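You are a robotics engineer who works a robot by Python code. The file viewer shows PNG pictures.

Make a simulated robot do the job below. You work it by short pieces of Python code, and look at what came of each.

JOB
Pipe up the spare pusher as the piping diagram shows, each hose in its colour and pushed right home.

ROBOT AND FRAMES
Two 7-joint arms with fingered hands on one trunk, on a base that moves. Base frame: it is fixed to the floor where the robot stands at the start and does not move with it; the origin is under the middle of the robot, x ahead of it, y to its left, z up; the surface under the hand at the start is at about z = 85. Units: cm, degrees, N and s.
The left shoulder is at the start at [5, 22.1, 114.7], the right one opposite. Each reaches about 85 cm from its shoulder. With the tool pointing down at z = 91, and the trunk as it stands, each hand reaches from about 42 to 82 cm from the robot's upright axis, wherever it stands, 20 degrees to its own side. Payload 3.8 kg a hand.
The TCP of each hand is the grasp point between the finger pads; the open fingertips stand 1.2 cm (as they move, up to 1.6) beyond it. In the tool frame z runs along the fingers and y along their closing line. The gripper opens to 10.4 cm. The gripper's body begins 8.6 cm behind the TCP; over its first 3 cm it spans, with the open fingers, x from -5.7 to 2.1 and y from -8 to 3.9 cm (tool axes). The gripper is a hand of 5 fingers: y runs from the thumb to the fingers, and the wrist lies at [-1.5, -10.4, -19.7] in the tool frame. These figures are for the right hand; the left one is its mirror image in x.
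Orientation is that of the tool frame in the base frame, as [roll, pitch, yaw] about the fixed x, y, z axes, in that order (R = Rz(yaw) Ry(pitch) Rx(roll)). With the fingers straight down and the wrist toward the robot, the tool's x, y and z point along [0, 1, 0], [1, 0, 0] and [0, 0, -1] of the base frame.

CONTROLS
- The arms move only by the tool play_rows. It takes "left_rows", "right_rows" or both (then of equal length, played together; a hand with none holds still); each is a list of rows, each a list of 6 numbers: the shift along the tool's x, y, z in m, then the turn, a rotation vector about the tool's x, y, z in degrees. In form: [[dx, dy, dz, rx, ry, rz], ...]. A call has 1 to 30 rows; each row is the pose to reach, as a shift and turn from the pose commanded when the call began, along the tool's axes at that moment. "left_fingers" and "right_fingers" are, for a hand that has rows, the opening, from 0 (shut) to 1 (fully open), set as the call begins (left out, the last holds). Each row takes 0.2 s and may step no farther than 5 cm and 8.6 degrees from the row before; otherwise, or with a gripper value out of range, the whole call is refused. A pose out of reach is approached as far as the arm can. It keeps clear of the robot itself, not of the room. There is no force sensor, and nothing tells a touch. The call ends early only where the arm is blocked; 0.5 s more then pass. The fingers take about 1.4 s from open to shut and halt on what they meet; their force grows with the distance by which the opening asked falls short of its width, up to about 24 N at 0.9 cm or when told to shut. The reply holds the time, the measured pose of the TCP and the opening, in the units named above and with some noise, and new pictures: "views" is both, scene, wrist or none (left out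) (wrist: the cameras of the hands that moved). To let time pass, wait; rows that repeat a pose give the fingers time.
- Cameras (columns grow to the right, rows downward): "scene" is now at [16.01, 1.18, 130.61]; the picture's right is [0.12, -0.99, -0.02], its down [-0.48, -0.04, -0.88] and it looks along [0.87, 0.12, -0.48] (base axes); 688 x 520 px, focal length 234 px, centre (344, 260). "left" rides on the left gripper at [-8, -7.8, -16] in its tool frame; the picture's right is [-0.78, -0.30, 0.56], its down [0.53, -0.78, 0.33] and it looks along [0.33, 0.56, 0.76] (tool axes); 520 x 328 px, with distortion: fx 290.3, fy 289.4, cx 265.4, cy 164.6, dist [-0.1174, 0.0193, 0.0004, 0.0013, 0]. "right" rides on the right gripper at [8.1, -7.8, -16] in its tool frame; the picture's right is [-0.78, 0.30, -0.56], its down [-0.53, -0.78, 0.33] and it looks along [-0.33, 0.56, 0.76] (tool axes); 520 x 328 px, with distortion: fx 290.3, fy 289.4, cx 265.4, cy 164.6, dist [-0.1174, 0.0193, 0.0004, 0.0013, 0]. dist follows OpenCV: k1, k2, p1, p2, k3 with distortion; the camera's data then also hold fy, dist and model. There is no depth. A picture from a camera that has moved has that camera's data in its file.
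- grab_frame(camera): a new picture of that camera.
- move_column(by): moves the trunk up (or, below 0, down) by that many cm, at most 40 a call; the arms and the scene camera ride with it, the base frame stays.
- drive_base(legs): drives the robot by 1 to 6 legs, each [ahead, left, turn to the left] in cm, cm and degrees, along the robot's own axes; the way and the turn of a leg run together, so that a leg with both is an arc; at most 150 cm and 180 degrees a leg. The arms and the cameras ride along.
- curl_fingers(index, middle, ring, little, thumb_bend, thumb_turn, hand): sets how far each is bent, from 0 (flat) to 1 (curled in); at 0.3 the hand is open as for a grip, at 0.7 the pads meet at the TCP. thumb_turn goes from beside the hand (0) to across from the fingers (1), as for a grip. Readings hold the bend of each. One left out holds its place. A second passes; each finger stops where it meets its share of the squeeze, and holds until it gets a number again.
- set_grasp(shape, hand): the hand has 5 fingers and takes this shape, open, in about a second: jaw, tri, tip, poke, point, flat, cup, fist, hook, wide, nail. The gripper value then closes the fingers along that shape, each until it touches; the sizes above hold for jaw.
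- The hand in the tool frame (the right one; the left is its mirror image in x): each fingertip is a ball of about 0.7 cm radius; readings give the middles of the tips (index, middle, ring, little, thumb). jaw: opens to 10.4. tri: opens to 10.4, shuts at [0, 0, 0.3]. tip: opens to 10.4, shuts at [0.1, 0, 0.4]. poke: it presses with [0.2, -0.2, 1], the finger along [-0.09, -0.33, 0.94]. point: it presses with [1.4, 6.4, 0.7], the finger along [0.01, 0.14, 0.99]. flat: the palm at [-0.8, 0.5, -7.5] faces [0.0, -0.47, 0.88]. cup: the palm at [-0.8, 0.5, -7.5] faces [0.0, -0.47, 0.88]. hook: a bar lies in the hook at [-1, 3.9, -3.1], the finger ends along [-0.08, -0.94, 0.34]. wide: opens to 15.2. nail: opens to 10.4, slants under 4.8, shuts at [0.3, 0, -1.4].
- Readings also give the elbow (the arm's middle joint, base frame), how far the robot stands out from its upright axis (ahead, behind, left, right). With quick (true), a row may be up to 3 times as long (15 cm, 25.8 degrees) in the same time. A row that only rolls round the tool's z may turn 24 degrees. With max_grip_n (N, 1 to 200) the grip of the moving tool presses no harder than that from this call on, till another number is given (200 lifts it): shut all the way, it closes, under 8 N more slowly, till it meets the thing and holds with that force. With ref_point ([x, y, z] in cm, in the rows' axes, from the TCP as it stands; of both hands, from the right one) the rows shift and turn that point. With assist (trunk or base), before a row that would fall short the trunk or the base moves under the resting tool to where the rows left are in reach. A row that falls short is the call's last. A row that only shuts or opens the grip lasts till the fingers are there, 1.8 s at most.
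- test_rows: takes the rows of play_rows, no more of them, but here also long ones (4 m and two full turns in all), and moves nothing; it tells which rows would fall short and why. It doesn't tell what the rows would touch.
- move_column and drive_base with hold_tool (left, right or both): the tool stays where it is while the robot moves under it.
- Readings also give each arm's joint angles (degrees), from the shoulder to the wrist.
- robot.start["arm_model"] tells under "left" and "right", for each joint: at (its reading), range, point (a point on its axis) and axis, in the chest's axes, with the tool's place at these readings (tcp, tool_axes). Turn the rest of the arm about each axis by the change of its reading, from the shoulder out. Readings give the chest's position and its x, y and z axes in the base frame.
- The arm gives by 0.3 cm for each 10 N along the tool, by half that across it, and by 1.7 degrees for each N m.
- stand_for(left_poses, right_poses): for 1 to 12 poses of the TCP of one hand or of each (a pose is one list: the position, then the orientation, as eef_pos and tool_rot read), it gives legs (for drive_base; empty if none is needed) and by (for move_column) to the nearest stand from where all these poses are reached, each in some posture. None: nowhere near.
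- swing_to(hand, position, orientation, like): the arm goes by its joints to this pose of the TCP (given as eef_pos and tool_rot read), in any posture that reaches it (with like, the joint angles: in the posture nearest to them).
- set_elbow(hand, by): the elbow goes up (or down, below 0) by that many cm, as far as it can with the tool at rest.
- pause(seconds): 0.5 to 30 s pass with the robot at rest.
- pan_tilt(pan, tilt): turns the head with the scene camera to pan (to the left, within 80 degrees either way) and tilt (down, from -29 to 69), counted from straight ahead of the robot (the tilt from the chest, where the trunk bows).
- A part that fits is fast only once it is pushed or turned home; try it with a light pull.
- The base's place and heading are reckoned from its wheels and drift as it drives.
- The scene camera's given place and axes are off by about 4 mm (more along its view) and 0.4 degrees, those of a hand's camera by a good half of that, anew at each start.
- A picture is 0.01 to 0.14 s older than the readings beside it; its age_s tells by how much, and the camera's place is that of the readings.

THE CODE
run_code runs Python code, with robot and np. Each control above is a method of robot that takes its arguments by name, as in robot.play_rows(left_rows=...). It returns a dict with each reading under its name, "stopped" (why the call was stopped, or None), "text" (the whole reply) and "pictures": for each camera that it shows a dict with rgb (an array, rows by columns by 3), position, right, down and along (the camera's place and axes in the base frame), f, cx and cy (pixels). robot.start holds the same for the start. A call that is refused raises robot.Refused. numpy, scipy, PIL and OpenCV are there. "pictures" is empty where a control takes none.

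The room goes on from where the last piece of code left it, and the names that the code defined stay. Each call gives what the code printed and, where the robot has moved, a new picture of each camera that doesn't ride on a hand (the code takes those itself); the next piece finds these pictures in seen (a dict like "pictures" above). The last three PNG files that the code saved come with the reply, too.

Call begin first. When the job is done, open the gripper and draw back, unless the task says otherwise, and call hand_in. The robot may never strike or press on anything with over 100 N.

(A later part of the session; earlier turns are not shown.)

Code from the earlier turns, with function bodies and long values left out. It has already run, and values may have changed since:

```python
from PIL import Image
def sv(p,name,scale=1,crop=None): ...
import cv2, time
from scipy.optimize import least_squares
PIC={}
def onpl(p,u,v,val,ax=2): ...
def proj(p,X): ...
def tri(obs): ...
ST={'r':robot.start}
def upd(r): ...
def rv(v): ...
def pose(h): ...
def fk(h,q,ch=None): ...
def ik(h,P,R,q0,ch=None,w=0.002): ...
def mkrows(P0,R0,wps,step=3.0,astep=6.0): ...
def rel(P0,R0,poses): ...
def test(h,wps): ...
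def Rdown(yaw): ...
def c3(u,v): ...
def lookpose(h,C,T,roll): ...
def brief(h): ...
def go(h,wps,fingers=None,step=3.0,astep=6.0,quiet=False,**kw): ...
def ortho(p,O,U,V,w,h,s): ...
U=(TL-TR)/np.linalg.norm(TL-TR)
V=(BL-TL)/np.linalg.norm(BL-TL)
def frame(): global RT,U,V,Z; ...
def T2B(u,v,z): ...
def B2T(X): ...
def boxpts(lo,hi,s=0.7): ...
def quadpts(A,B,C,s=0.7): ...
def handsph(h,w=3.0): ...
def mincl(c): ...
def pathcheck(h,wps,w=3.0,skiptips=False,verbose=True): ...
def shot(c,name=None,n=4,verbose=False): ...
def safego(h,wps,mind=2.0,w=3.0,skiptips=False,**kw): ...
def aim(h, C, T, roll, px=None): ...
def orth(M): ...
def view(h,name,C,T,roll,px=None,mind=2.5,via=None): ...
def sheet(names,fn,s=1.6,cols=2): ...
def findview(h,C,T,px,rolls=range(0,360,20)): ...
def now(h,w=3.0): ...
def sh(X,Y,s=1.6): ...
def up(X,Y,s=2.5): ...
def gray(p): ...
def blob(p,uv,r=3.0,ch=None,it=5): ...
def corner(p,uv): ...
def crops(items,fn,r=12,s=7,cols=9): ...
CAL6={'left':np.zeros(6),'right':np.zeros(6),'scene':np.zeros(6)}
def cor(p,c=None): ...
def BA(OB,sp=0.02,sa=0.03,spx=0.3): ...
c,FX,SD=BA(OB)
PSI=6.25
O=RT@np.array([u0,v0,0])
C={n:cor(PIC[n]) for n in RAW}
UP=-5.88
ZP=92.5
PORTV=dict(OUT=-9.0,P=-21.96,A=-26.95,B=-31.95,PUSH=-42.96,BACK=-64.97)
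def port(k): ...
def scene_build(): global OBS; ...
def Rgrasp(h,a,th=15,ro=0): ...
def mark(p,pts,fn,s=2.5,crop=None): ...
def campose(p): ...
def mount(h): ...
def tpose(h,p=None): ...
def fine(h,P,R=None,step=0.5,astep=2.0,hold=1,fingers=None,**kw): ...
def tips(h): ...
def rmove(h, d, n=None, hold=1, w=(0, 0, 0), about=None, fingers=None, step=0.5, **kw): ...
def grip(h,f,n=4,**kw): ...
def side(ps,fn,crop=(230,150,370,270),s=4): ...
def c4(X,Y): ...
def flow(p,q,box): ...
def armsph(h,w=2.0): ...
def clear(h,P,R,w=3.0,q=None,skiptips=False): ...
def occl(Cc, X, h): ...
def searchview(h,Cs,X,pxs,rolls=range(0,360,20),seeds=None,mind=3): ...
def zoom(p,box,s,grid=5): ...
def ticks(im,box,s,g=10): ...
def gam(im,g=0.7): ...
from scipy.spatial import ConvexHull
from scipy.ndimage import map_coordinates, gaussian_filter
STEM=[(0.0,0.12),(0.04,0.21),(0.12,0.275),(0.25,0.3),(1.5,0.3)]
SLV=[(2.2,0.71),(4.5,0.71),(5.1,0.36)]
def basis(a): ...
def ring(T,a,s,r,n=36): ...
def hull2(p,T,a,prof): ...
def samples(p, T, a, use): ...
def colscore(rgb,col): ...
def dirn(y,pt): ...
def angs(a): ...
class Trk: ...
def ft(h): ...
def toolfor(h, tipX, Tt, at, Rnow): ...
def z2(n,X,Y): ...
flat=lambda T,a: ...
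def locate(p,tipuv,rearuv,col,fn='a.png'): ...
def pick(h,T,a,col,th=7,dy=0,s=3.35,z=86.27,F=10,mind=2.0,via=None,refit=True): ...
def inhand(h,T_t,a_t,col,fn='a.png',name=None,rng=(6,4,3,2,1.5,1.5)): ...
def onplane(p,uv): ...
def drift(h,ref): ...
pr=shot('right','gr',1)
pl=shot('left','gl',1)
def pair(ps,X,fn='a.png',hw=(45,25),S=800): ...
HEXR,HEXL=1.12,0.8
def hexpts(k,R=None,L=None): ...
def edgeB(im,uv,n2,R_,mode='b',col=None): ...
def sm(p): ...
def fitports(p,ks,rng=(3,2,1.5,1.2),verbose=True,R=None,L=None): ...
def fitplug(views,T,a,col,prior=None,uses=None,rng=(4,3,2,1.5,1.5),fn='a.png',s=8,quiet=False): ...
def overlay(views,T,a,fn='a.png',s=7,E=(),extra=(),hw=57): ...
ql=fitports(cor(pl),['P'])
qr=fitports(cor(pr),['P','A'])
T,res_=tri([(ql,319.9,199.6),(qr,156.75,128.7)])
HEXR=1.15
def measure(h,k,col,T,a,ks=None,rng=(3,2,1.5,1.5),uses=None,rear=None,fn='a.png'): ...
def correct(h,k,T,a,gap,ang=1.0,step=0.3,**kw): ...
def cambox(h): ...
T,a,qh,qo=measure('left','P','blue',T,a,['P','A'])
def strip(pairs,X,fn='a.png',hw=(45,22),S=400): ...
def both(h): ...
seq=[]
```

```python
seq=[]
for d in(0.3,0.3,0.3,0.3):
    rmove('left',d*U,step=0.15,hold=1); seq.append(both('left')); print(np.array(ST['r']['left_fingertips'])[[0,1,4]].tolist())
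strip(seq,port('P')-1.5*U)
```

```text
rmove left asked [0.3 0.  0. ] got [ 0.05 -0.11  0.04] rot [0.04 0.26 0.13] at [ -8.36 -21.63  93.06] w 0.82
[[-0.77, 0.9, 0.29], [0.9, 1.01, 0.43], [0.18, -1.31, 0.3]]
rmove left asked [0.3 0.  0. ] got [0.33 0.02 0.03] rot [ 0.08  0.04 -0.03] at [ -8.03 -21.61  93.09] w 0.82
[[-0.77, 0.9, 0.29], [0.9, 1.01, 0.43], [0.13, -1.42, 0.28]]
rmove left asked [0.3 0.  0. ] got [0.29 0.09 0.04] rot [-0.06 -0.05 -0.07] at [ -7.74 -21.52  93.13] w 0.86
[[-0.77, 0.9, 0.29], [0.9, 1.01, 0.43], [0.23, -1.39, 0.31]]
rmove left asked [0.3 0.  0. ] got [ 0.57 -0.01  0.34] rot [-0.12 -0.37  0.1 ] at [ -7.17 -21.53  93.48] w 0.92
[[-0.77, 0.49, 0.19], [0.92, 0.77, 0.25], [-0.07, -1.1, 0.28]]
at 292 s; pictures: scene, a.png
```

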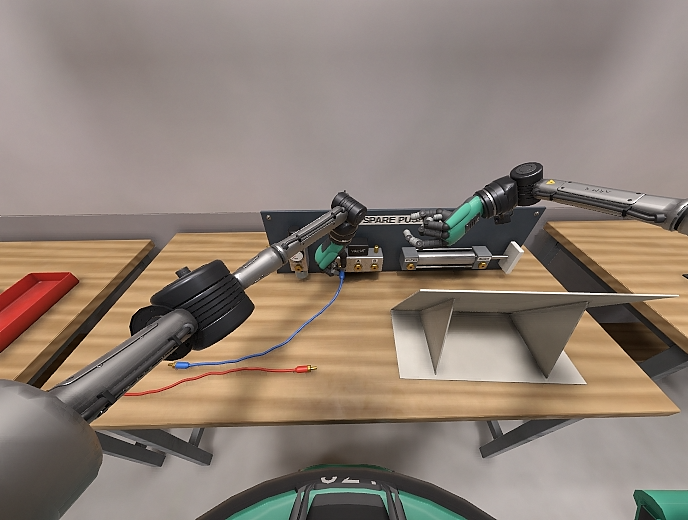

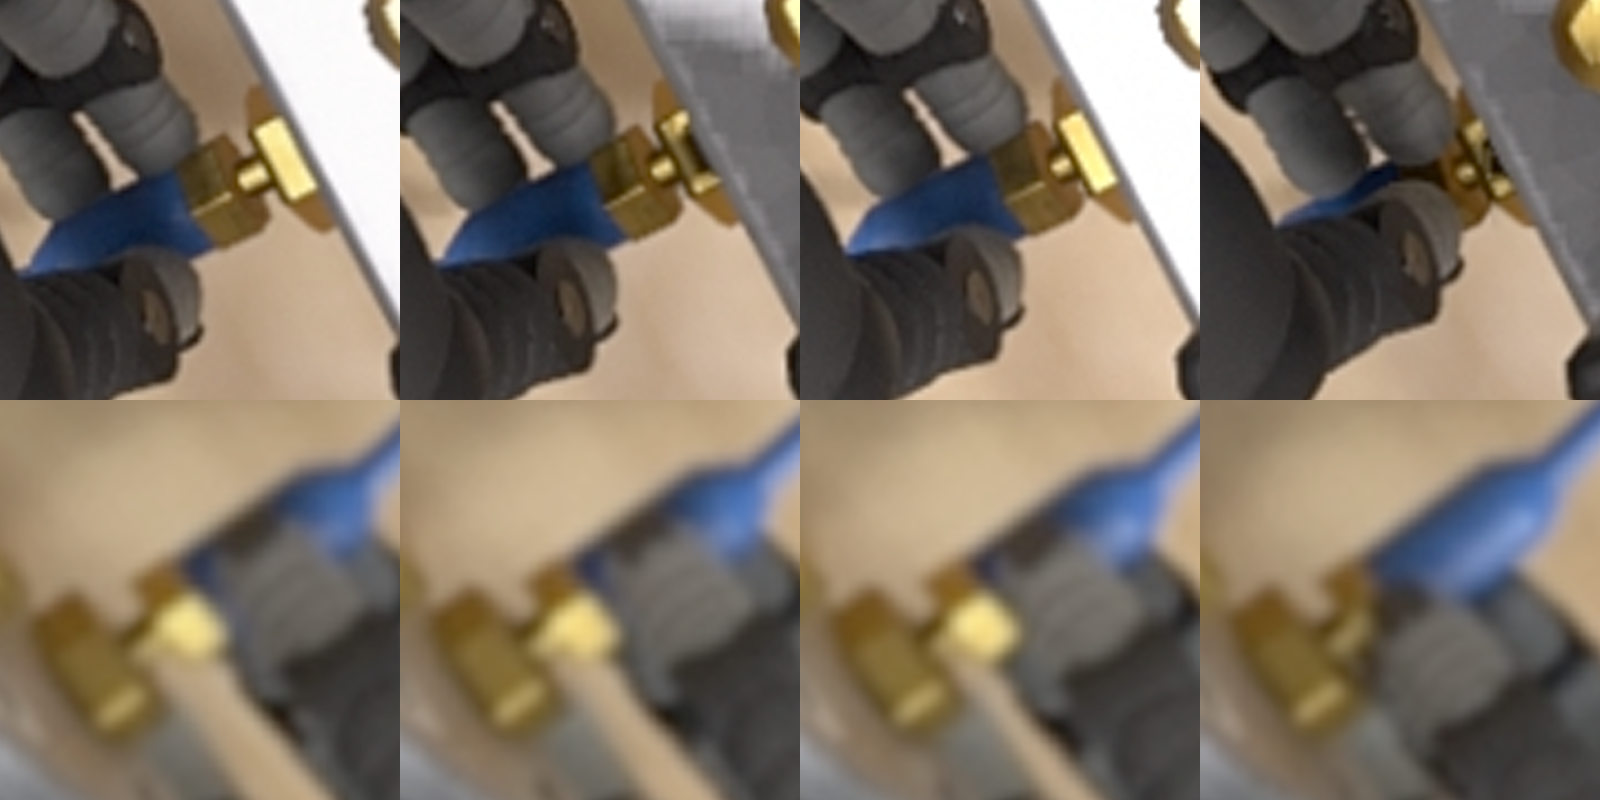

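```python
grip('left',0.27,5)
rmove('left',-2.6*U+[0,0,2.0],step=0.4)
seq=[both('left')]
T,a,qh,qo=measure('left','P','blue',port('P')+1.1*U,U,['P','A'],uses=[('sleeve',),('sleeve',)],rng=(3,2,1.5))
```

```text
grip 2.82 [0.59, 0.6, 0.95, 0.96, 0.59, 1.0] [[-0.94, 2.08, 0.36], [0.88, 2.09, 0.38], [-0.01, -2.27, 0.25]]
rmove left asked [-2.6  0.   2. ] got [-2.56  0.21  1.9 ] rot [-0.03 -0.17  0.03] at [ -9.65 -21.56  94.96] w 2.82
port offset px [-1.38  0.45] grow 0.23 n 43 mad 0.18
port offset px [0.84 0.19] grow 0.16 n 72 mad 0.22
plug tip [ -4.78 -21.96  92.96] yaw,pitch [-0.    5.31] n [23, 0] sd [ 0.16  0.09  0.76  1.6  14.3 ]
==> tip rel port (u,v,z) [1.1  0.   0.46] yaw,pitch [-0.   5.3]
at 296 s; pictures: scene, a.png
```

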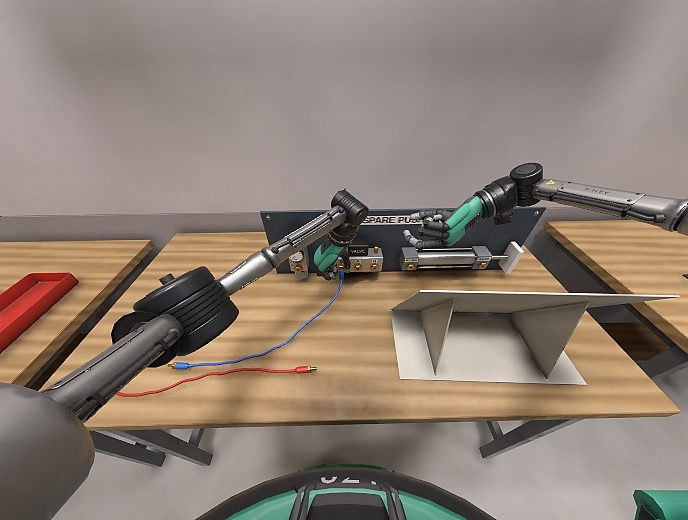

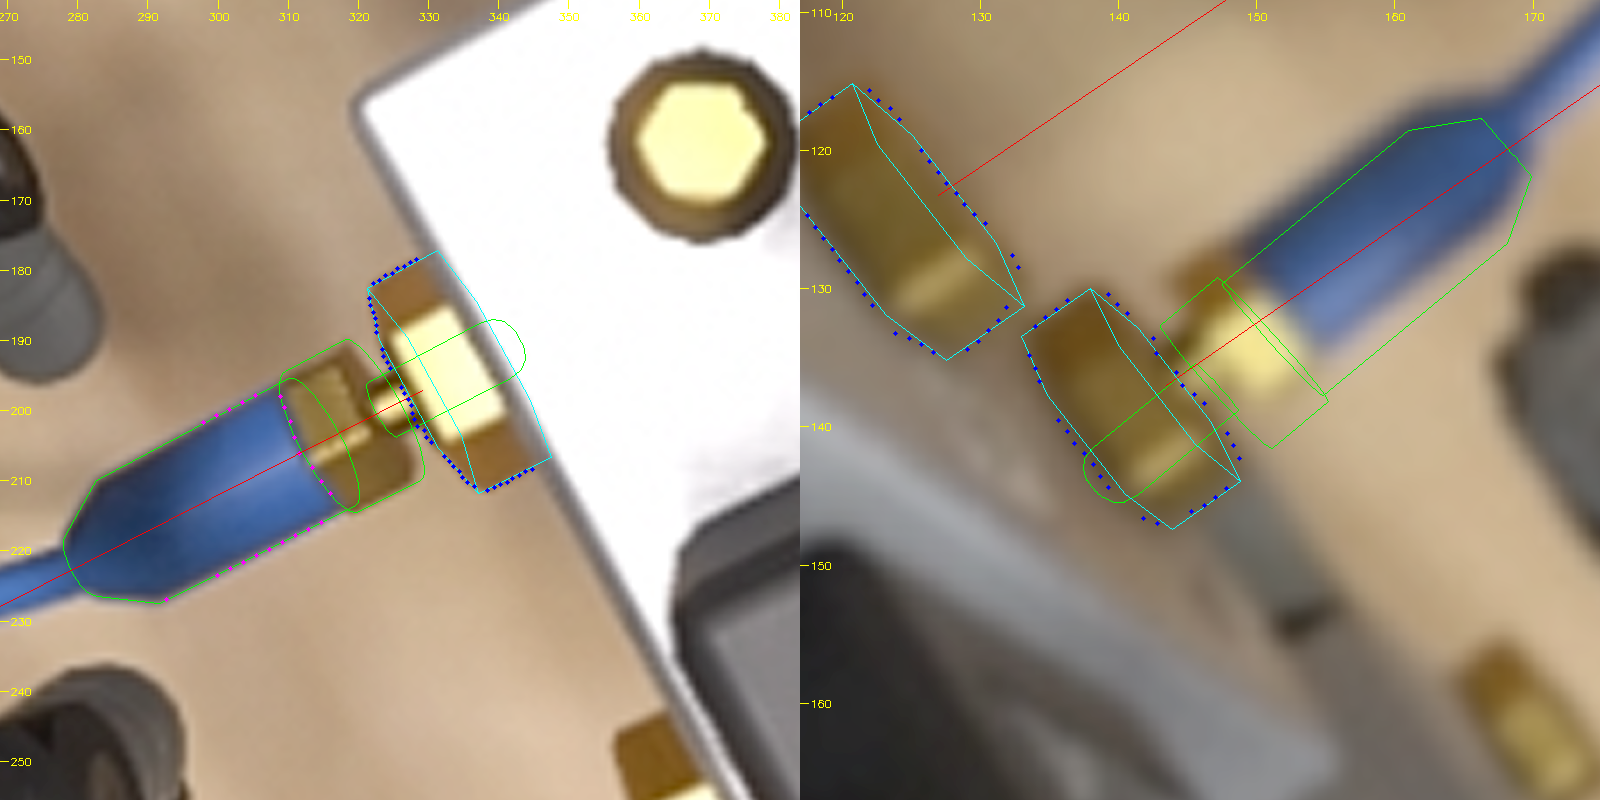

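```python
rmove('left',-1.0*U+[0,0,1.5],step=0.5)
upd(robot.set_grasp(shape='tip',hand='left')); grip('left',0.25,4)
Rp=Rgrasp('left',U,28,25)
Xc=port('P')+(1.1-4.95)*U+[0,0,-0.27]
Pp=Xc-Rp@np.array([0,-0.05,0.35])
r=safego('left',[(Pp-2.5*Rp[:,2],Rp)],step=1,astep=3,mind=1,w=2.5); now('left')
tk=Trk('left')
for d in(1.5,0.7,0): tk.to(Pp-d*Rp[:,2],Rp)
ph,po=both('left'); qh=fitports(cor(ph),['P']); qo=fitports(cor(po),['P','A'])
overlay([qh,qo],port('P')+1.1*U+[0,0,0.05],dirn(0,4))
```

```text
rmove left asked [-1.  -0.   1.5] got [-0.95 -0.1   1.51] rot [ 0.05  0.08 -0.08] at [-10.59 -21.66  96.47] w 2.82
grip 2.66 [0.6, 0.93, 0.95, 0.96, 0.61, 1.0] [[0.04, 2.0, 0.42], [0.92, -0.37, -4.7], [0.01, -2.01, 0.24]]
path: worst clearance ('valve', 4.0, 'h0', 0) ik err 0.01 q end [ 56.52  16.03 -67.58  86.33  28.26 -99.28 163.52]
left pos [74.92, -19.16, 94.53] rot [-152.2, 25.1, -161.4] w 2.63 q [57.3, 16.0, -68.1, 86.1, 29.1, -99.1, 163.5] elb [44.26, 3.6, 111.51] t 301.7
  now [-11.   -21.    94.53] {'panel': (9.3, 'h0'), 'reg': (6.3, 'h5'), 'valve': (4.2, 'h0'), 'cyl': (17.9, 'h7'), 'stand': (9.5, 'h21'), 'table': (6.9, 'h1'), 'wall': (31.2, 'h22'), 'arm': (10.0, '21-1')}
to [-10.6  -21.22  93.69] meas-target [ 0.05  0.01 -0.13] [ 0.03  0.   -0.2 ] [ 0.01  0.35 -0.2 ] w 2.63
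to [-10.22 -21.52  93.05] meas-target [-0.12  0.12 -0.01] [-0.05  0.11  0.03] [-0.08 -0.23  0.2 ] w 2.63
to [ -9.89 -21.78  92.49] meas-target [-0.09  0.07  0.05] [-0.1   0.07  0.05] [ 0.05 -0.25  0.25] w 2.63
port offset px [-1.3   0.51] grow 0.28 n 60 mad 0.07
port offset px [1.07 0.33] grow 0.26 n 72 mad 0.16
at 304 s; pictures: scene, a.png
```

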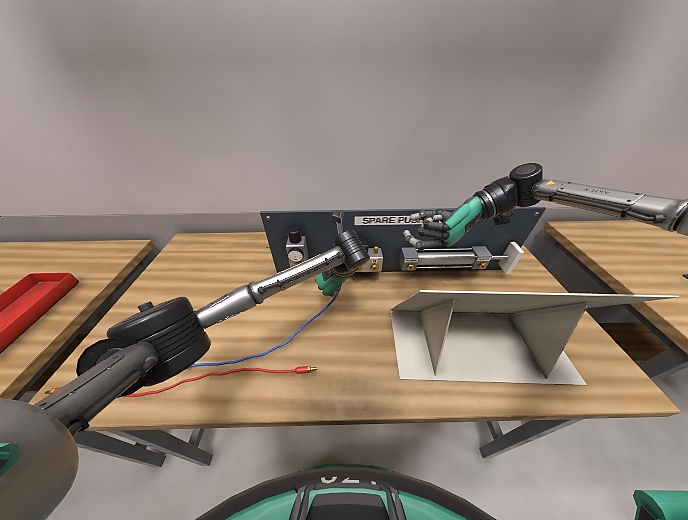

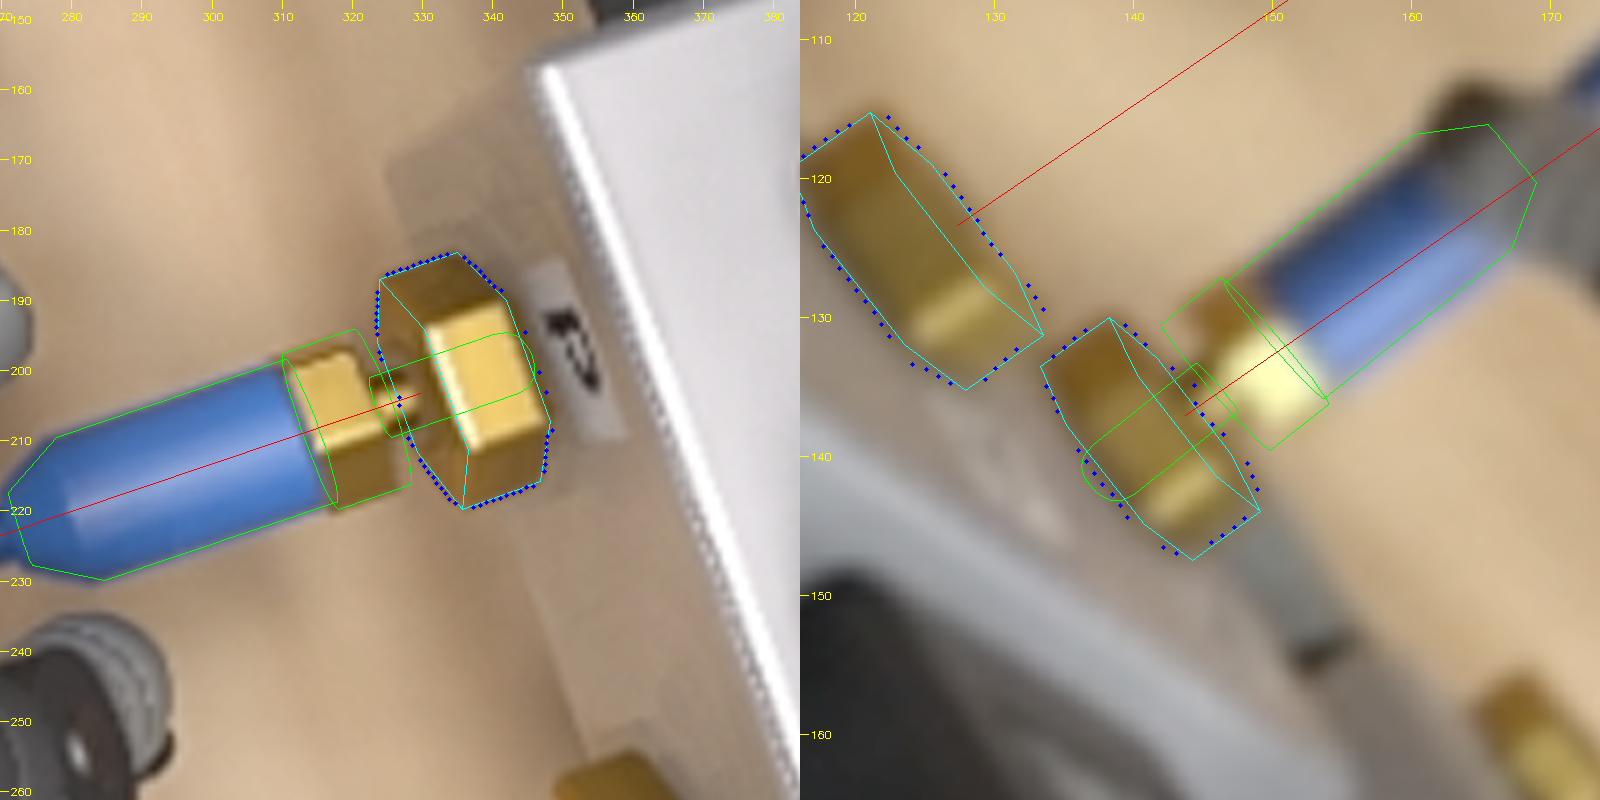

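```python
tk.by([0,0,0.1])
grip('left',0,8,max_grip_n=20); seq=[both('left')]
for d in(0.3,0.3,0.3):
    rmove('left',d*U,step=0.15,hold=1); seq.append(both('left')); print(ft('left'))
strip(seq,port('P')-2.0*U,hw=(52,25))
```

```text
to [ -9.92 -21.77  92.6 ] meas-target [ 0.07  0.1  -0.02] [ 0.12 -0.01  0.11] [-0.02 -0.07  0.16] w 2.63
grip 0.54 [0.7, 0.98, 1.0, 1.0, 0.68, 1.0] [[-0.5, 0.74, 0.44], [0.87, -0.35, -5.48], [-0.17, -0.98, 0.27]]
rmove left asked [0.3 0.  0. ] got [-0.03  0.05 -0.17] rot [ 0.07  0.16 -0.05] at [-10.14 -21.71  92.56] w 0.29
[[-0.07, 0.66, 0.42], [0.0, -1.02, 0.29]]
rmove left asked [0.3 0.  0. ] got [ 0.17 -0.11  0.09] rot [ 0.02  0.15 -0.07] at [ -9.97 -21.82  92.65] w 0.29
[[-0.17, 0.62, 0.41], [0.0, -1.02, 0.29]]
rmove left asked [0.3 0.  0. ] got [ 0.16  0.01 -0.02] rot [-0.03 -0.08  0.04] at [ -9.81 -21.81  92.63] w 0.29
[[-0.17, 0.62, 0.41], [0.0, -1.02, 0.29]]
at 310 s; pictures: scene, a.png
```

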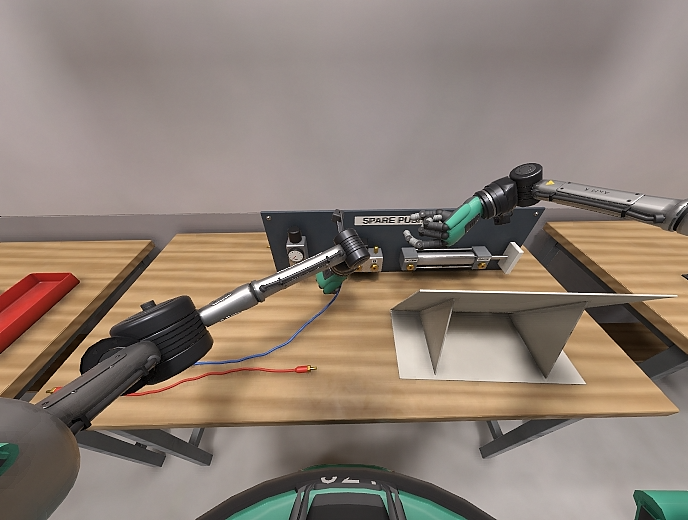

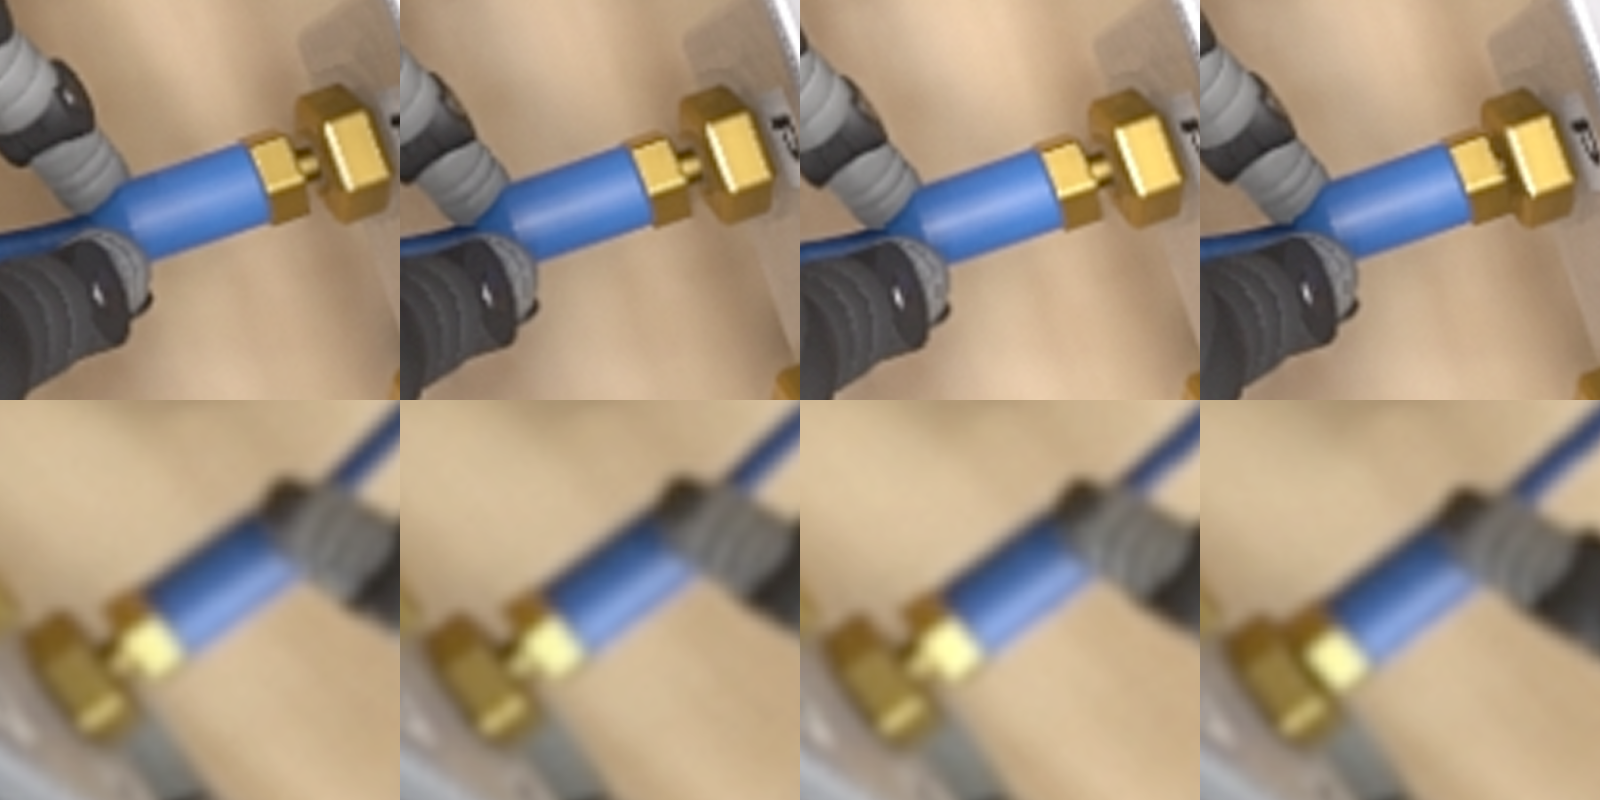

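```python
def depth(p,k,col,d0=1.4,fn='a.png'):
    q=fitports(cor(p),[k],verbose=False)
    prior=lambda T,a:np.r_[(RT.T@(T-port(k)))[1:]/0.04,(RT.T@a)[2]/0.02]
    T,a=fitplug([q],port(k)+d0*U,U,col,prior,[('sleeve',)],rng=(4,3,2,1.5),fn=fn,quiet=True)
    print(k,'depth %.2f (collar meets the port at 1.50)'%((T-port(k))@U),'yaw,pitch',np.round(angs(a),1)); return T,a
depth(seq[-1][0],'P','blue',fn=None)
rmove('left',0.25*U,step=0.15,hold=2); s1_=both('left'); depth(s1_[0],'P','blue',fn=None)
rmove('left',-0.6*U,step=0.2,hold=1)
grip('left',0.25,5); s2_=both('left'); depth(s2_[0],'P','blue',fn='b.png')
strip([seq[-1],s1_,s2_],port('P')-1.0*U,hw=(30,15),S=500)
```

```text
P depth 1.18 (collar meets the port at 1.50) yaw,pitch [-0.1 -0.6]
rmove left asked [0.25 0.   0.  ] got [0.16 0.07 0.15] rot [-0.05  0.12 -0.1 ] at [ -9.65 -21.74  92.78] w 0.29
P depth 1.39 (collar meets the port at 1.50) yaw,pitch [-0.2 -0.9]
rmove left asked [-0.6  0.   0. ] got [-0.13 -0.1  -0.15] rot [-0.1  -0.26  0.27] at [ -9.78 -21.84  92.63] w 0.28
grip 2.82 [0.59, 0.93, 0.95, 0.96, 0.59, 1.0] [[0.02, 2.11, 0.46], [0.84, -0.45, -4.8], [0.03, -2.06, 0.36]]
P depth 1.39 (collar meets the port at 1.50) yaw,pitch [-1.  -0.8]
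at 314 s; pictures: scene, b.png, a.png
```

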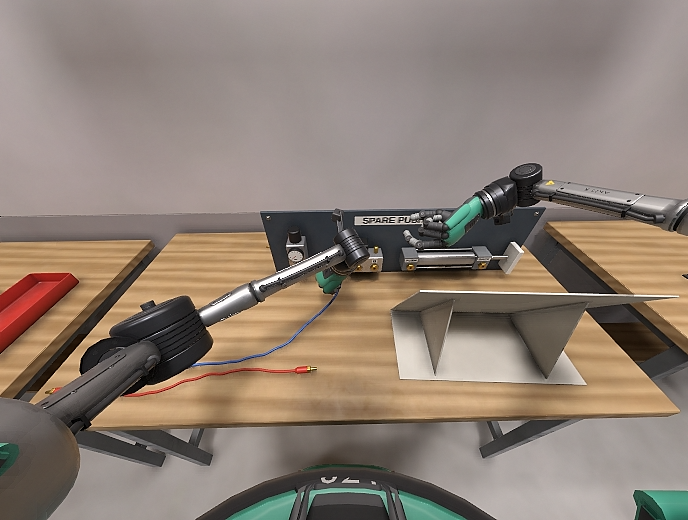

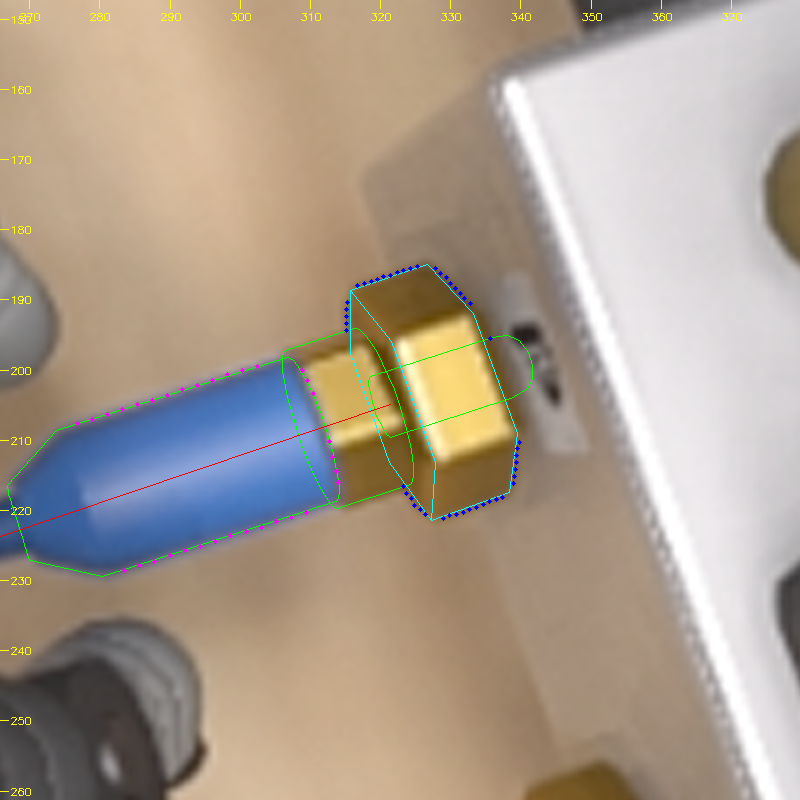

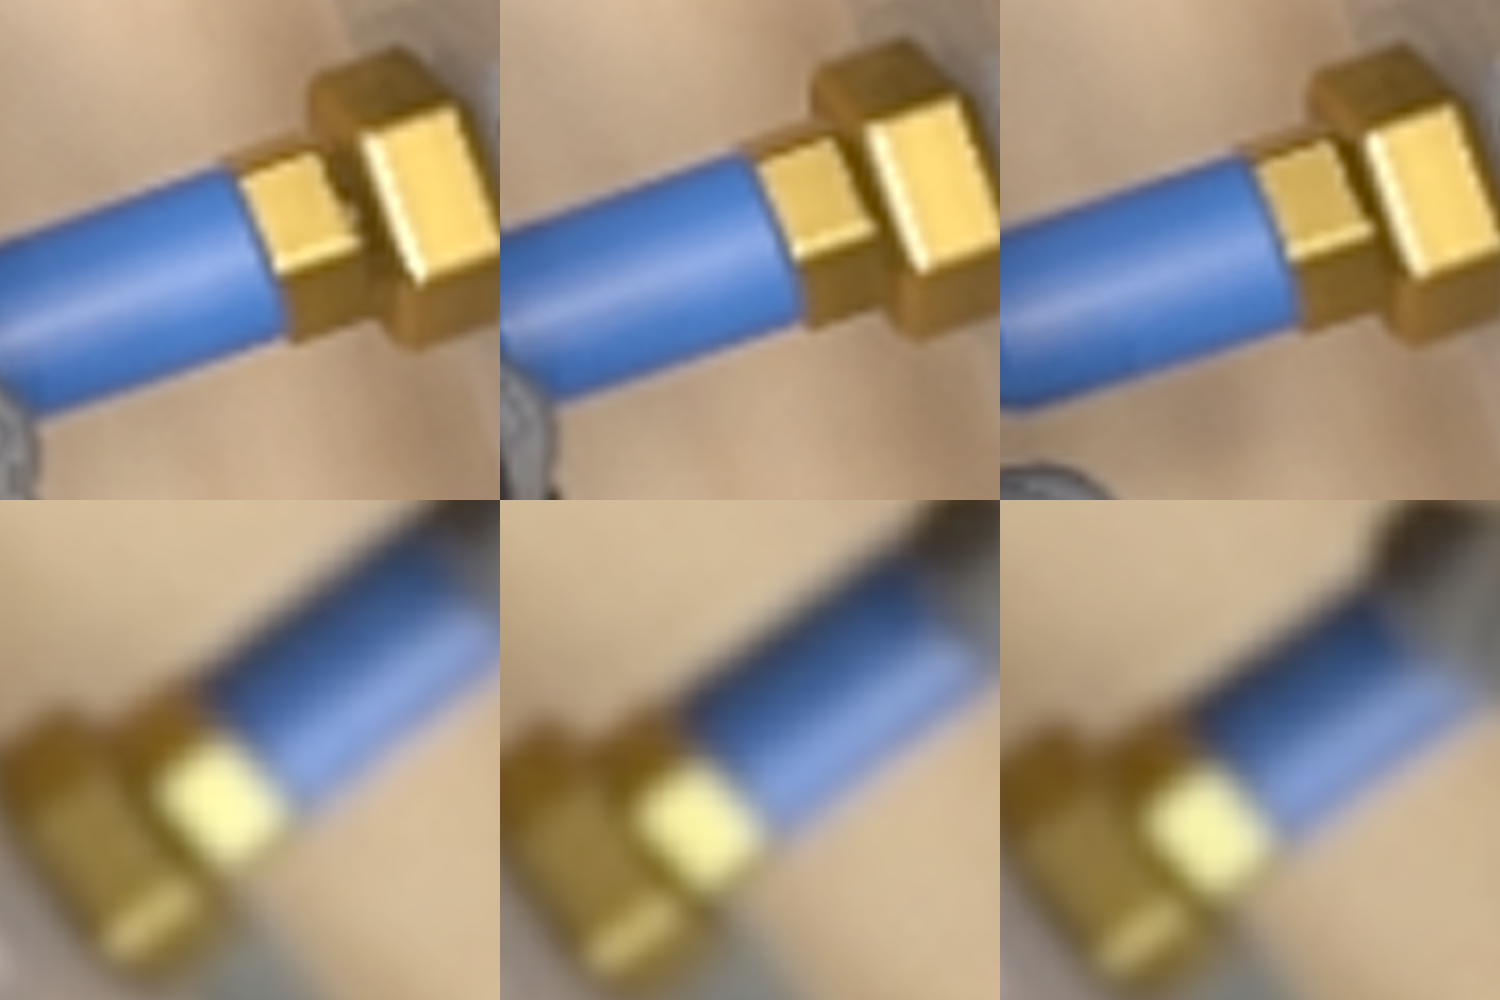

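```python
def pushhome(h,k,col,steps,d0=1.3,F=20,close=True):
    seq=[]
    if close: grip(h,0,8,max_grip_n=F)
    p=shot(h,n=1); T,_=depth(p,k,col,d0,fn=None); seq.append(p)
    for d in steps:
        rmove(h,d*U,step=0.15,hold=1); p=shot(h,n=1); print(ft(h),end=' '); T,_=depth(p,k,col,min(1.5,(T-port(k))@U+0.1),fn=None); seq.append(p)
    strip([[p] for p in seq[-4:]],port(k)-2.0*U,hw=(52,),S=400)
    return seq
seq=pushhome('left','P','blue',[0.3,0.3,0.25,0.2,0.2],1.39)
```

```text
grip 0.69 [0.7, 1.0, 1.0, 1.0, 0.66, 1.0] [[-0.13, 0.76, 0.3], [0.74, -0.26, -5.81], [-0.05, -1.05, 0.22]]
P depth 1.41 (collar meets the port at 1.50) yaw,pitch [-0.5 -1.3]
rmove left asked [0.3 0.  0. ] got [ 0.07 -0.11 -0.13] rot [-0.04  0.07 -0.12] at [ -9.54 -21.79  92.64] w 0.69
[[-0.13, 0.76, 0.3], [-0.05, -1.05, 0.22]] P depth 1.42 (collar meets the port at 1.50) yaw,pitch [-0.5 -1. ]
rmove left asked [0.3 0.  0. ] got [ 0.01 -0.02  0.01] rot [ 0.01  0.1  -0.06] at [ -9.52 -21.81  92.65] w 0.69
[[-0.13, 0.76, 0.3], [-0.05, -1.05, 0.22]] P depth 1.42 (collar meets the port at 1.50) yaw,pitch [-0.2 -1.2]
rmove left asked [0.25 0.   0.  ] got [ 0.1   0.06 -0.07] rot [ 0.14  0.25 -0.16] at [ -9.43 -21.75  92.57] w 0.69
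[[-0.13, 0.76, 0.3], [-0.05, -1.05, 0.22]] P depth 1.43 (collar meets the port at 1.50) yaw,pitch [-0.3 -1. ]
rmove left asked [0.2 0.  0. ] got [ 0.02  0.02 -0.02] rot [ 0.    0.05 -0.15] at [ -9.41 -21.74  92.55] w 0.69
[[-0.13, 0.76, 0.3], [-0.05, -1.05, 0.22]] P depth 1.43 (collar meets the port at 1.50) yaw,pitch [-0.2 -0.8]
rmove left asked [0.2 0.  0. ] got [-0.   -0.07 -0.04] rot [-0.01  0.16  0.07] at [ -9.41 -21.8   92.51] w 0.7
[[-0.13, 0.76, 0.3], [-0.05, -1.05, 0.22]] P depth 1.44 (collar meets the port at 1.50) yaw,pitch [-0. -1.]
at 320 s; pictures: scene, a.png
```

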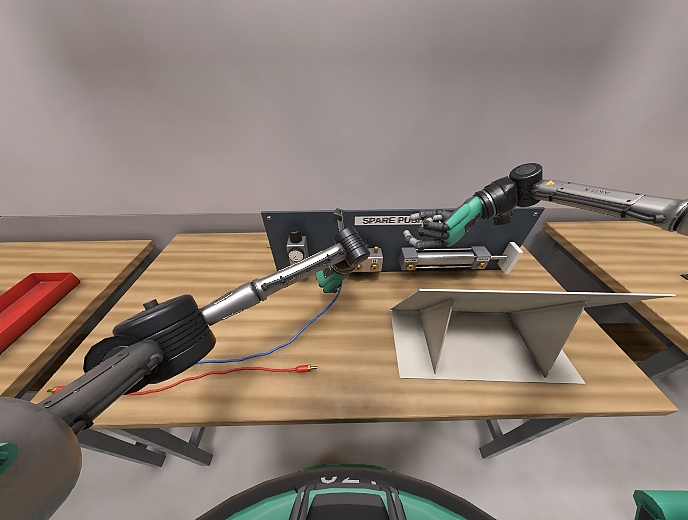

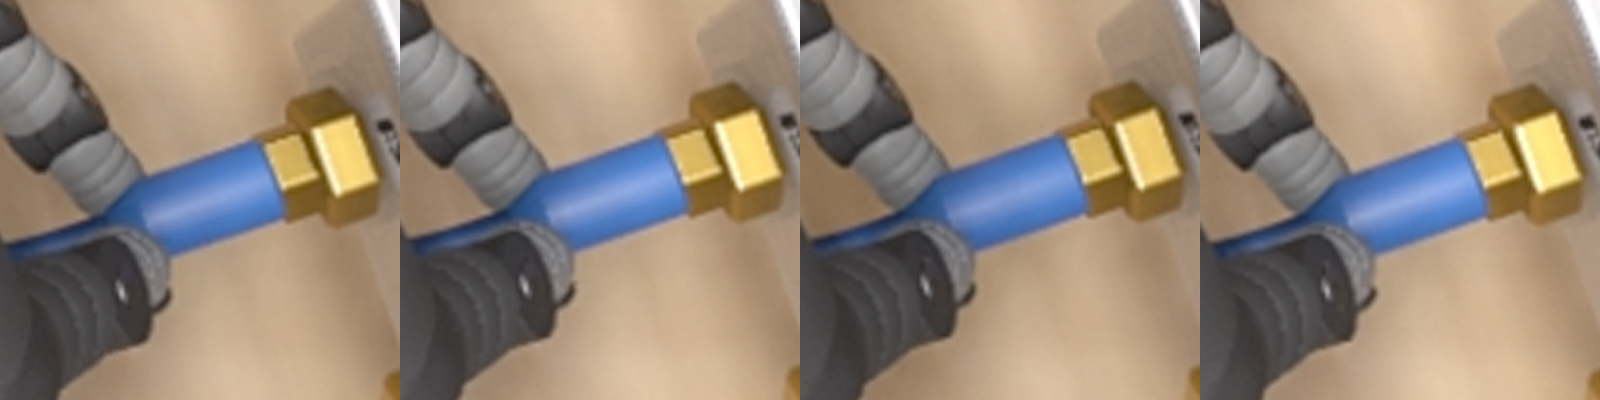

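```python
rmove('left',-1.3*U,step=0.3,hold=1)
grip('left',0.25,5)
def pulltest(h,k,col,R):
    Xc=port(k)+(1.42-3.5)*U; Pp=Xc-R@np.array([0,-0.05,0.4]); tk=Trk(h); tk.to(Pp,R); 
    grip(h,0,7,max_grip_n=8); depth(shot(h,n=1),k,col,1.42,fn=None)
    rmove(h,-0.35*U,step=0.15,hold=2); print(ft(h)); depth(shot(h,n=1),k,col,1.42,fn=None)
    rmove(h,0.35*U,step=0.2,hold=1); grip(h,0.25,5); depth(shot(h,n=1),k,col,1.42)
pulltest('left','P','blue',Rp)
```

```text
rmove left asked [-1.3  0.   0. ] got [-0.12  0.08  0.15] rot [-0.1  -0.52  0.21] at [ -9.53 -21.73  92.67] w 0.66
grip 2.7 [0.59, 0.93, 0.95, 0.96, 0.59, 1.0] [[0.02, 1.96, 0.42], [0.75, -0.38, -4.64], [0.03, -2.05, 0.31]]
to [ -8.15 -21.77  92.8 ] meas-target [0.02 0.14 0.02] [-0.08  0.13 -0.06] [ 0.13 -0.15  0.08] w 2.7
grip 0.85 [0.67, 1.0, 1.0, 1.0, 0.64, 1.0] [[-0.06, 0.87, 0.42], [0.77, -0.2, -5.85], [-0.02, -1.64, 0.27]]
P depth 1.34 (collar meets the port at 1.50) yaw,pitch [-0.6 -0.2]
rmove left asked [-0.35 -0.    0.  ] got [-0.08  0.05  0.07] rot [-0.01 -0.05 -0.07] at [ -8.2  -21.57  92.87] w 0.85
[[-0.06, 0.87, 0.42], [-0.15, -1.55, 0.24]]
P depth 1.32 (collar meets the port at 1.50) yaw,pitch [-0.8 -0.2]
rmove left asked [0.35 0.   0.  ] got [ 0.05 -0.02 -0.04] rot [-0.04  0.16  0.05] at [ -8.15 -21.59  92.83] w 0.9
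grip 2.58 [0.59, 0.93, 0.95, 0.96, 0.6, 1.0] [[0.01, 2.12, 0.39], [0.83, -0.39, -4.79], [-0.02, -2.08, 0.28]]
P depth 1.32 (collar meets the port at 1.50) yaw,pitch [-0.3 -1.3]
at 331 s; pictures: scene, a.png
```

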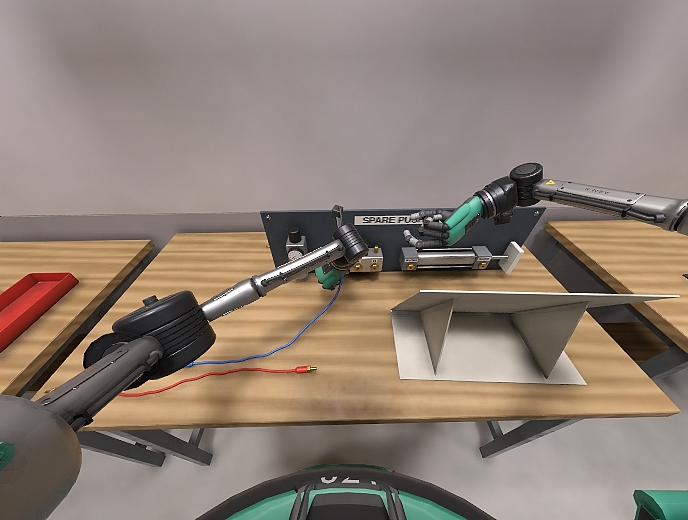

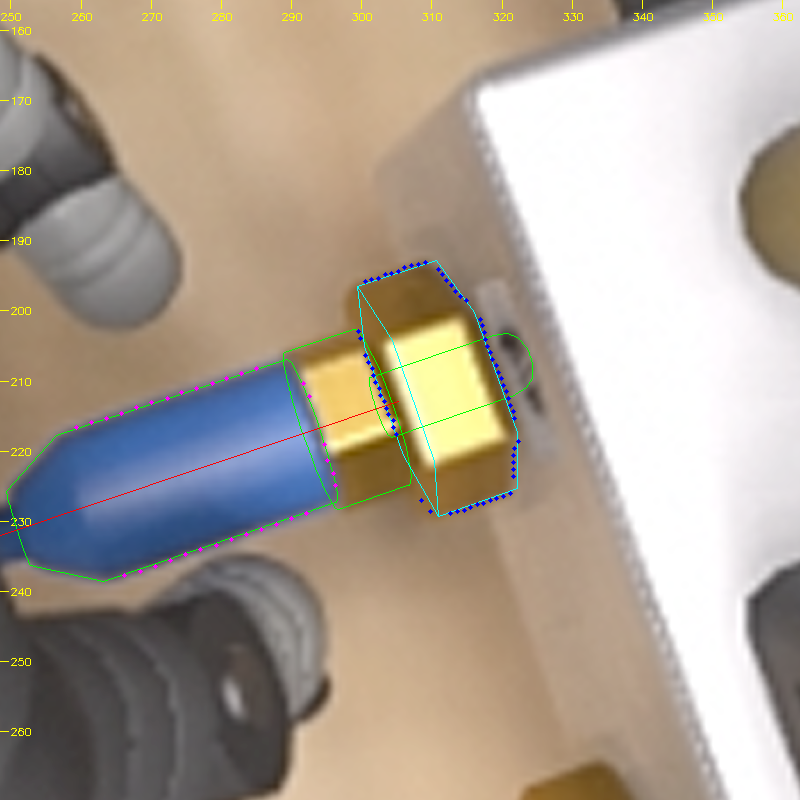

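```python
P0,R0=tpose('left'); rmove('left',-4*R0[:,2],step=1)
P0,R0=pose('right'); r=safego('right',[(P0+[-3,-6,12],R0),(T2B(-18,-52,126),Rgrasp('right',U,7,10))],mind=3)
P0,R0=pose('left'); r=safego('left',[(P0+[-4,2,10],R0),(T2B(-20,12,118),Rdown(20))],mind=2)
upd(robot.set_grasp(shape='tri',hand='left')); grip('left',0.2,3)
r=upd(robot.drive_base(legs=[[0,22,0]])); print(r['robot x, y, heading'],B2T(np.r_[r['robot x, y, heading'][:2],0])); brief('left'); brief('right')
sc=r['pictures']['scene']; sv(sc,'a.png',2.5,(130,190,560,440))
```

```text
rmove left asked [-1.89  1.49  3.2 ] got [-1.87  1.45  3.23] rot [-0.03 -0.08  0.13] at [-10.   -20.16  96.04] w 2.58
path: worst clearance ('panel', 9.5, 'h22', 0) ik err 0.01 q end [ 137.21   46.35 -116.83   93.42  -85.66  108.29  -52.85]
right pos [71.52, -50.55, 126.01] rot [-170.3, -6.8, 5.1] w 3.11 q [136.7, 46.1, -116.5, 93.4, -86.0, 108.3, -52.7] elb [42.41, -65.56, 141.94] t 337.5
path: worst clearance ('valve', 4.8, 'h0', 0) ik err 0.01 q end [ 71.35  82.84 -49.52 120.46  69.19 -85.    49.85]
left pos [62.36, 12.82, 118.13] rot [-179.7, 0.2, 110.0] w 2.58 q [71.5, 82.9, -49.7, 120.3, 69.7, -85.0, 49.8] elb [24.42, 25.23, 127.2] t 341.8
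grip 2.02 [0.62, 0.62, 0.95, 0.96, 0.62, 1.0] [[-0.79, 1.72, 0.43], [1.01, 1.77, 0.37], [0.0, -1.79, 0.31]]
[18.91, -4.58, 5.1] [-65.09  -0.41   0.  ]
left pos [60.53, 34.09, 118.08] rot [-179.7, -0.1, 110.4] w 2.02 q [71.6, 82.6, -49.7, 120.2, 69.3, -85.2, 50.0] elb [22.83, 46.7, 126.94] t 346.9
right pos [69.82, -29.19, 125.93] rot [-170.0, -6.9, 5.2] w 3.11 q [136.6, 46.1, -116.6, 93.3, -85.9, 108.3, -52.6] elb [40.94, -44.16, 142.03] t 346.9
at 347 s; pictures: scene, a.png
```

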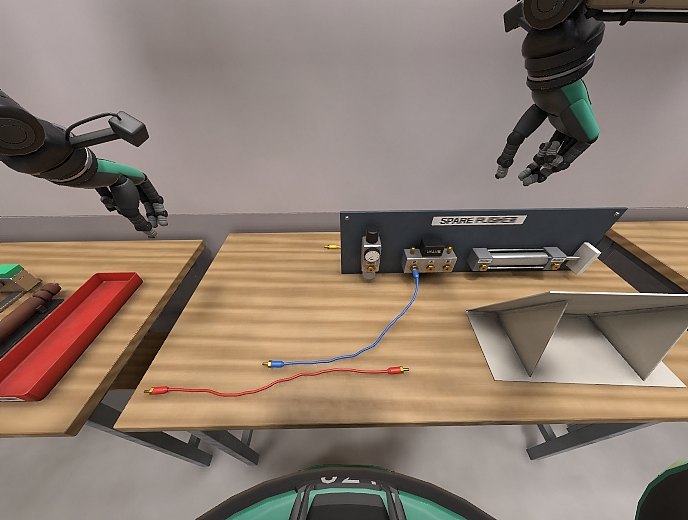

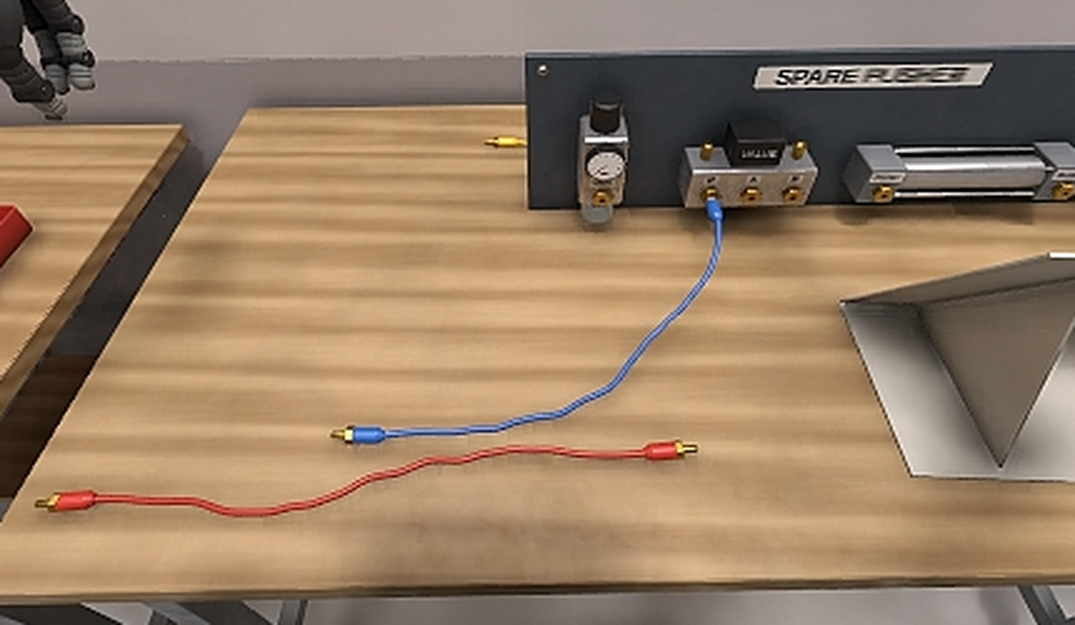

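```python
FT={k:B2T(v) for k,v in FX.items()}
for k in PORTV: FT[k]=np.array([UP,PORTV[k],ZP])
FT['pTL']=np.array([0.09,-0.07,108.84]); FT['sBL']=np.array([-15.99,-36,85.29])
def setframe(x):
    global O,PSI
    O=np.array([x[0],x[1],0.]); PSI=x[2]; frame()
def sfeat(p,ks):
    out={}
    for k in ks:
        uv=proj(p,T2B(*FT[k]))
        if not(8<uv[0]<p['rgb'].shape[1]-8 and 8<uv[1]<p['rgb'].shape[0]-8): continue
        if k in PORTV:
            im=np.asarray(p['rgb']).astype(float); c=uv.copy()
            for it in range(6):
                x0,y0=int(round(c[0])),int(round(c[1])); R_=6; pa=im[y0-R_:y0+R_+1,x0-R_:x0+R_+1]; w=np.clip((pa[...,0]-pa[...,2])/(pa[...,0]+15)-0.55,0,None)
                yy,xx=np.mgrid[-R_:R_+1,-R_:R_+1]; 
                if w.sum()<0.2: break
                c=np.array([x0+(w*xx).sum()/w.sum(),y0+(w*yy).sum()/w.sum()])
            out[k]=c
        else:
            c=np.array([[uv]],np.float32); cv2.cornerSubPix(gray(p),c,(4,4),(-1,-1),(3,40,0.01)); out[k]=c[0,0].astype(float)
    return out
s5=dict(PIC['s5'],cam='scene'); ks=['OUT','P','A','B','PUSH','BACK','lTL','lBL','lTR','lBR','pTL','sBL']
f5=sfeat(s5,ks); print({k:(f5[k]-proj(s5,T2B(*FT[k]))).round(1).tolist() for k in f5})
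so=least_squares(lambda c:np.r_[np.concatenate([proj(cor(s5,c),T2B(*FT[k]))-f5[k] for k in f5])/0.5,c/np.array([.4,.4,.6,.4,.4,.4])],np.zeros(6),loss='soft_l1'); CAL6['scene']=so.x; print(so.x)
def reloc_scene(p,ks):
    q=cor(dict(p,cam='scene'))
    for it in range(2):
        f=sfeat(q,ks)
        def e(x): return np.concatenate([proj(q,np.r_[x[:2],0]+rv([0,0,x[2]])@FT[k])-f[k] for k in f])
        x0=np.r_[O[:2],PSI]; so=least_squares(e,x0,loss='cauchy',f_scale=0.7); print('frame',x0,'->',so.x,'res',np.abs(e(so.x)).round(1)); setframe(so.x)
reloc_scene(sc,['OUT','A','B','PUSH','BACK','lTL','lBL','lTR','lBR','pTL','sBL'])
q=cor(dict(sc,cam='scene'))
def s25(X,Y): return ((X+.5)/2.5-.5+130,(Y+.5)/2.5-.5+190)
for n,(t,r_) in dict(blueL=((331,434),(385,435)),redL=((36,503),(96,498)),redR=((697,449),(644,452)),yelL=((486,142),(516,142))).items():
    T=onpl(q,*s25(*t),85.92); R_=onpl(q,*s25(*r_),85.92); print(n,B2T(T),angs(T-R_))
findview('left',(-26,-2,114),(-6,-20,95),(370,130),range(60,220,20))
```

```text
{'OUT': [3.3, -2.9], 'P': [2.3, -2.8], 'A': [1.9, -2.4], 'B': [1.2, -2.8], 'PUSH': [1.1, -1.8], 'BACK': [0.2, -2.8], 'lTL': [2.3, -0.3], 'lBL': [2.2, -0.6], 'lTR': [1.4, -0.7], 'lBR': [0.8, -0.5], 'pTL': [-0.0, -0.0], 'sBL': [2.5, -2.2]}
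[-0.43 -0.06 -1.09 -0.44 -0.19  0.09]
frame [83.56  2.91  6.25] -> [84.18  2.63  5.56] res [0.4 0.6 0.3 0.6 0.3 0.7 0.1 1.1 0.  0.6 0.4 1.1 0.3 0.7 0.6 0.2 0.  0.4 0.3 1.1 2.2 0.1]
frame [84.18  2.63  5.56] -> [84.18  2.63  5.56] res [0.4 0.6 0.3 0.6 0.3 0.7 0.1 1.1 0.  0.6 0.4 1.1 0.3 0.7 0.6 0.2 0.  0.4 0.3 1.1 2.2 0.1]
blueL [-31.34  18.84  85.92] (np.float64(88.33843228170765), np.float64(0.0))
redL [-37.19  43.51  85.92] (np.float64(94.00693787172223), np.float64(0.0))
redR [-33.12 -15.98  85.92] (np.float64(-87.45474483878405), np.float64(0.0))
yelL [12.9   6.37 85.92] (np.float64(89.12140347186305), np.float64(-1.783710657556954e-13))
(-26, -2, 114) 60 [-18.25  -7.75  97.04] [-170.57   50.94  117.24] [ 29.94  29.25 -54.54 111.25  13.46 -51.64 101.66] ('reg', 7.8, 'h3')
(-26, -2, 114) 80 [-16.04  -5.99  97.7 ] [171.17  40.63  92.43] [ 37.84  33.42 -58.46 108.68  18.93 -46.53  84.47] ('reg', 5.9, 'h3')
(-26, -2, 114) 100 [-13.74  -4.91  99.1 ] [161.32  26.51  75.31] [ 47.    35.76 -63.62 105.66  25.18 -42.2   66.49] ('reg', 4.7, 'h4')
(-26, -2, 114) 120 [-11.62  -4.64 101.07] [156.82  10.76  62.25] [ 56.68  36.21 -69.53 102.53  31.93 -38.89  47.88] ('reg', 3.3, 'h4')
(-26, -2, 114) 140 [ -9.95  -5.22 103.38] [156.01  -5.53  50.59] [ 65.97  34.95 -75.48  99.67  38.67 -36.76  29.02] ('reg', 2.0, 'h1')
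(-26, -2, 114) 160 [ -8.92  -6.57 105.74] [158.65 -21.64  38.35] [ 74.05  32.38 -80.74  97.43  44.68 -35.89  10.42] ('reg', 2.5, 'h1')
(-26, -2, 114) 180 [ -8.66  -8.53 107.87] [165.87 -36.69  23.18] [ 75.05  28.3  -78.5   96.06  48.48 -39.55 -12.02] ('reg', 4.2, 'h2')
(-26, -2, 114) 200 [ -9.2  -10.86 109.51] [-179.48  -49.04    1.51] [ 79.9   24.9  -82.1   95.74  50.61 -41.13 -28.22] ('reg', 5.8, 'h2')
at 347 s; pictures: none, as the robot has not moved
```

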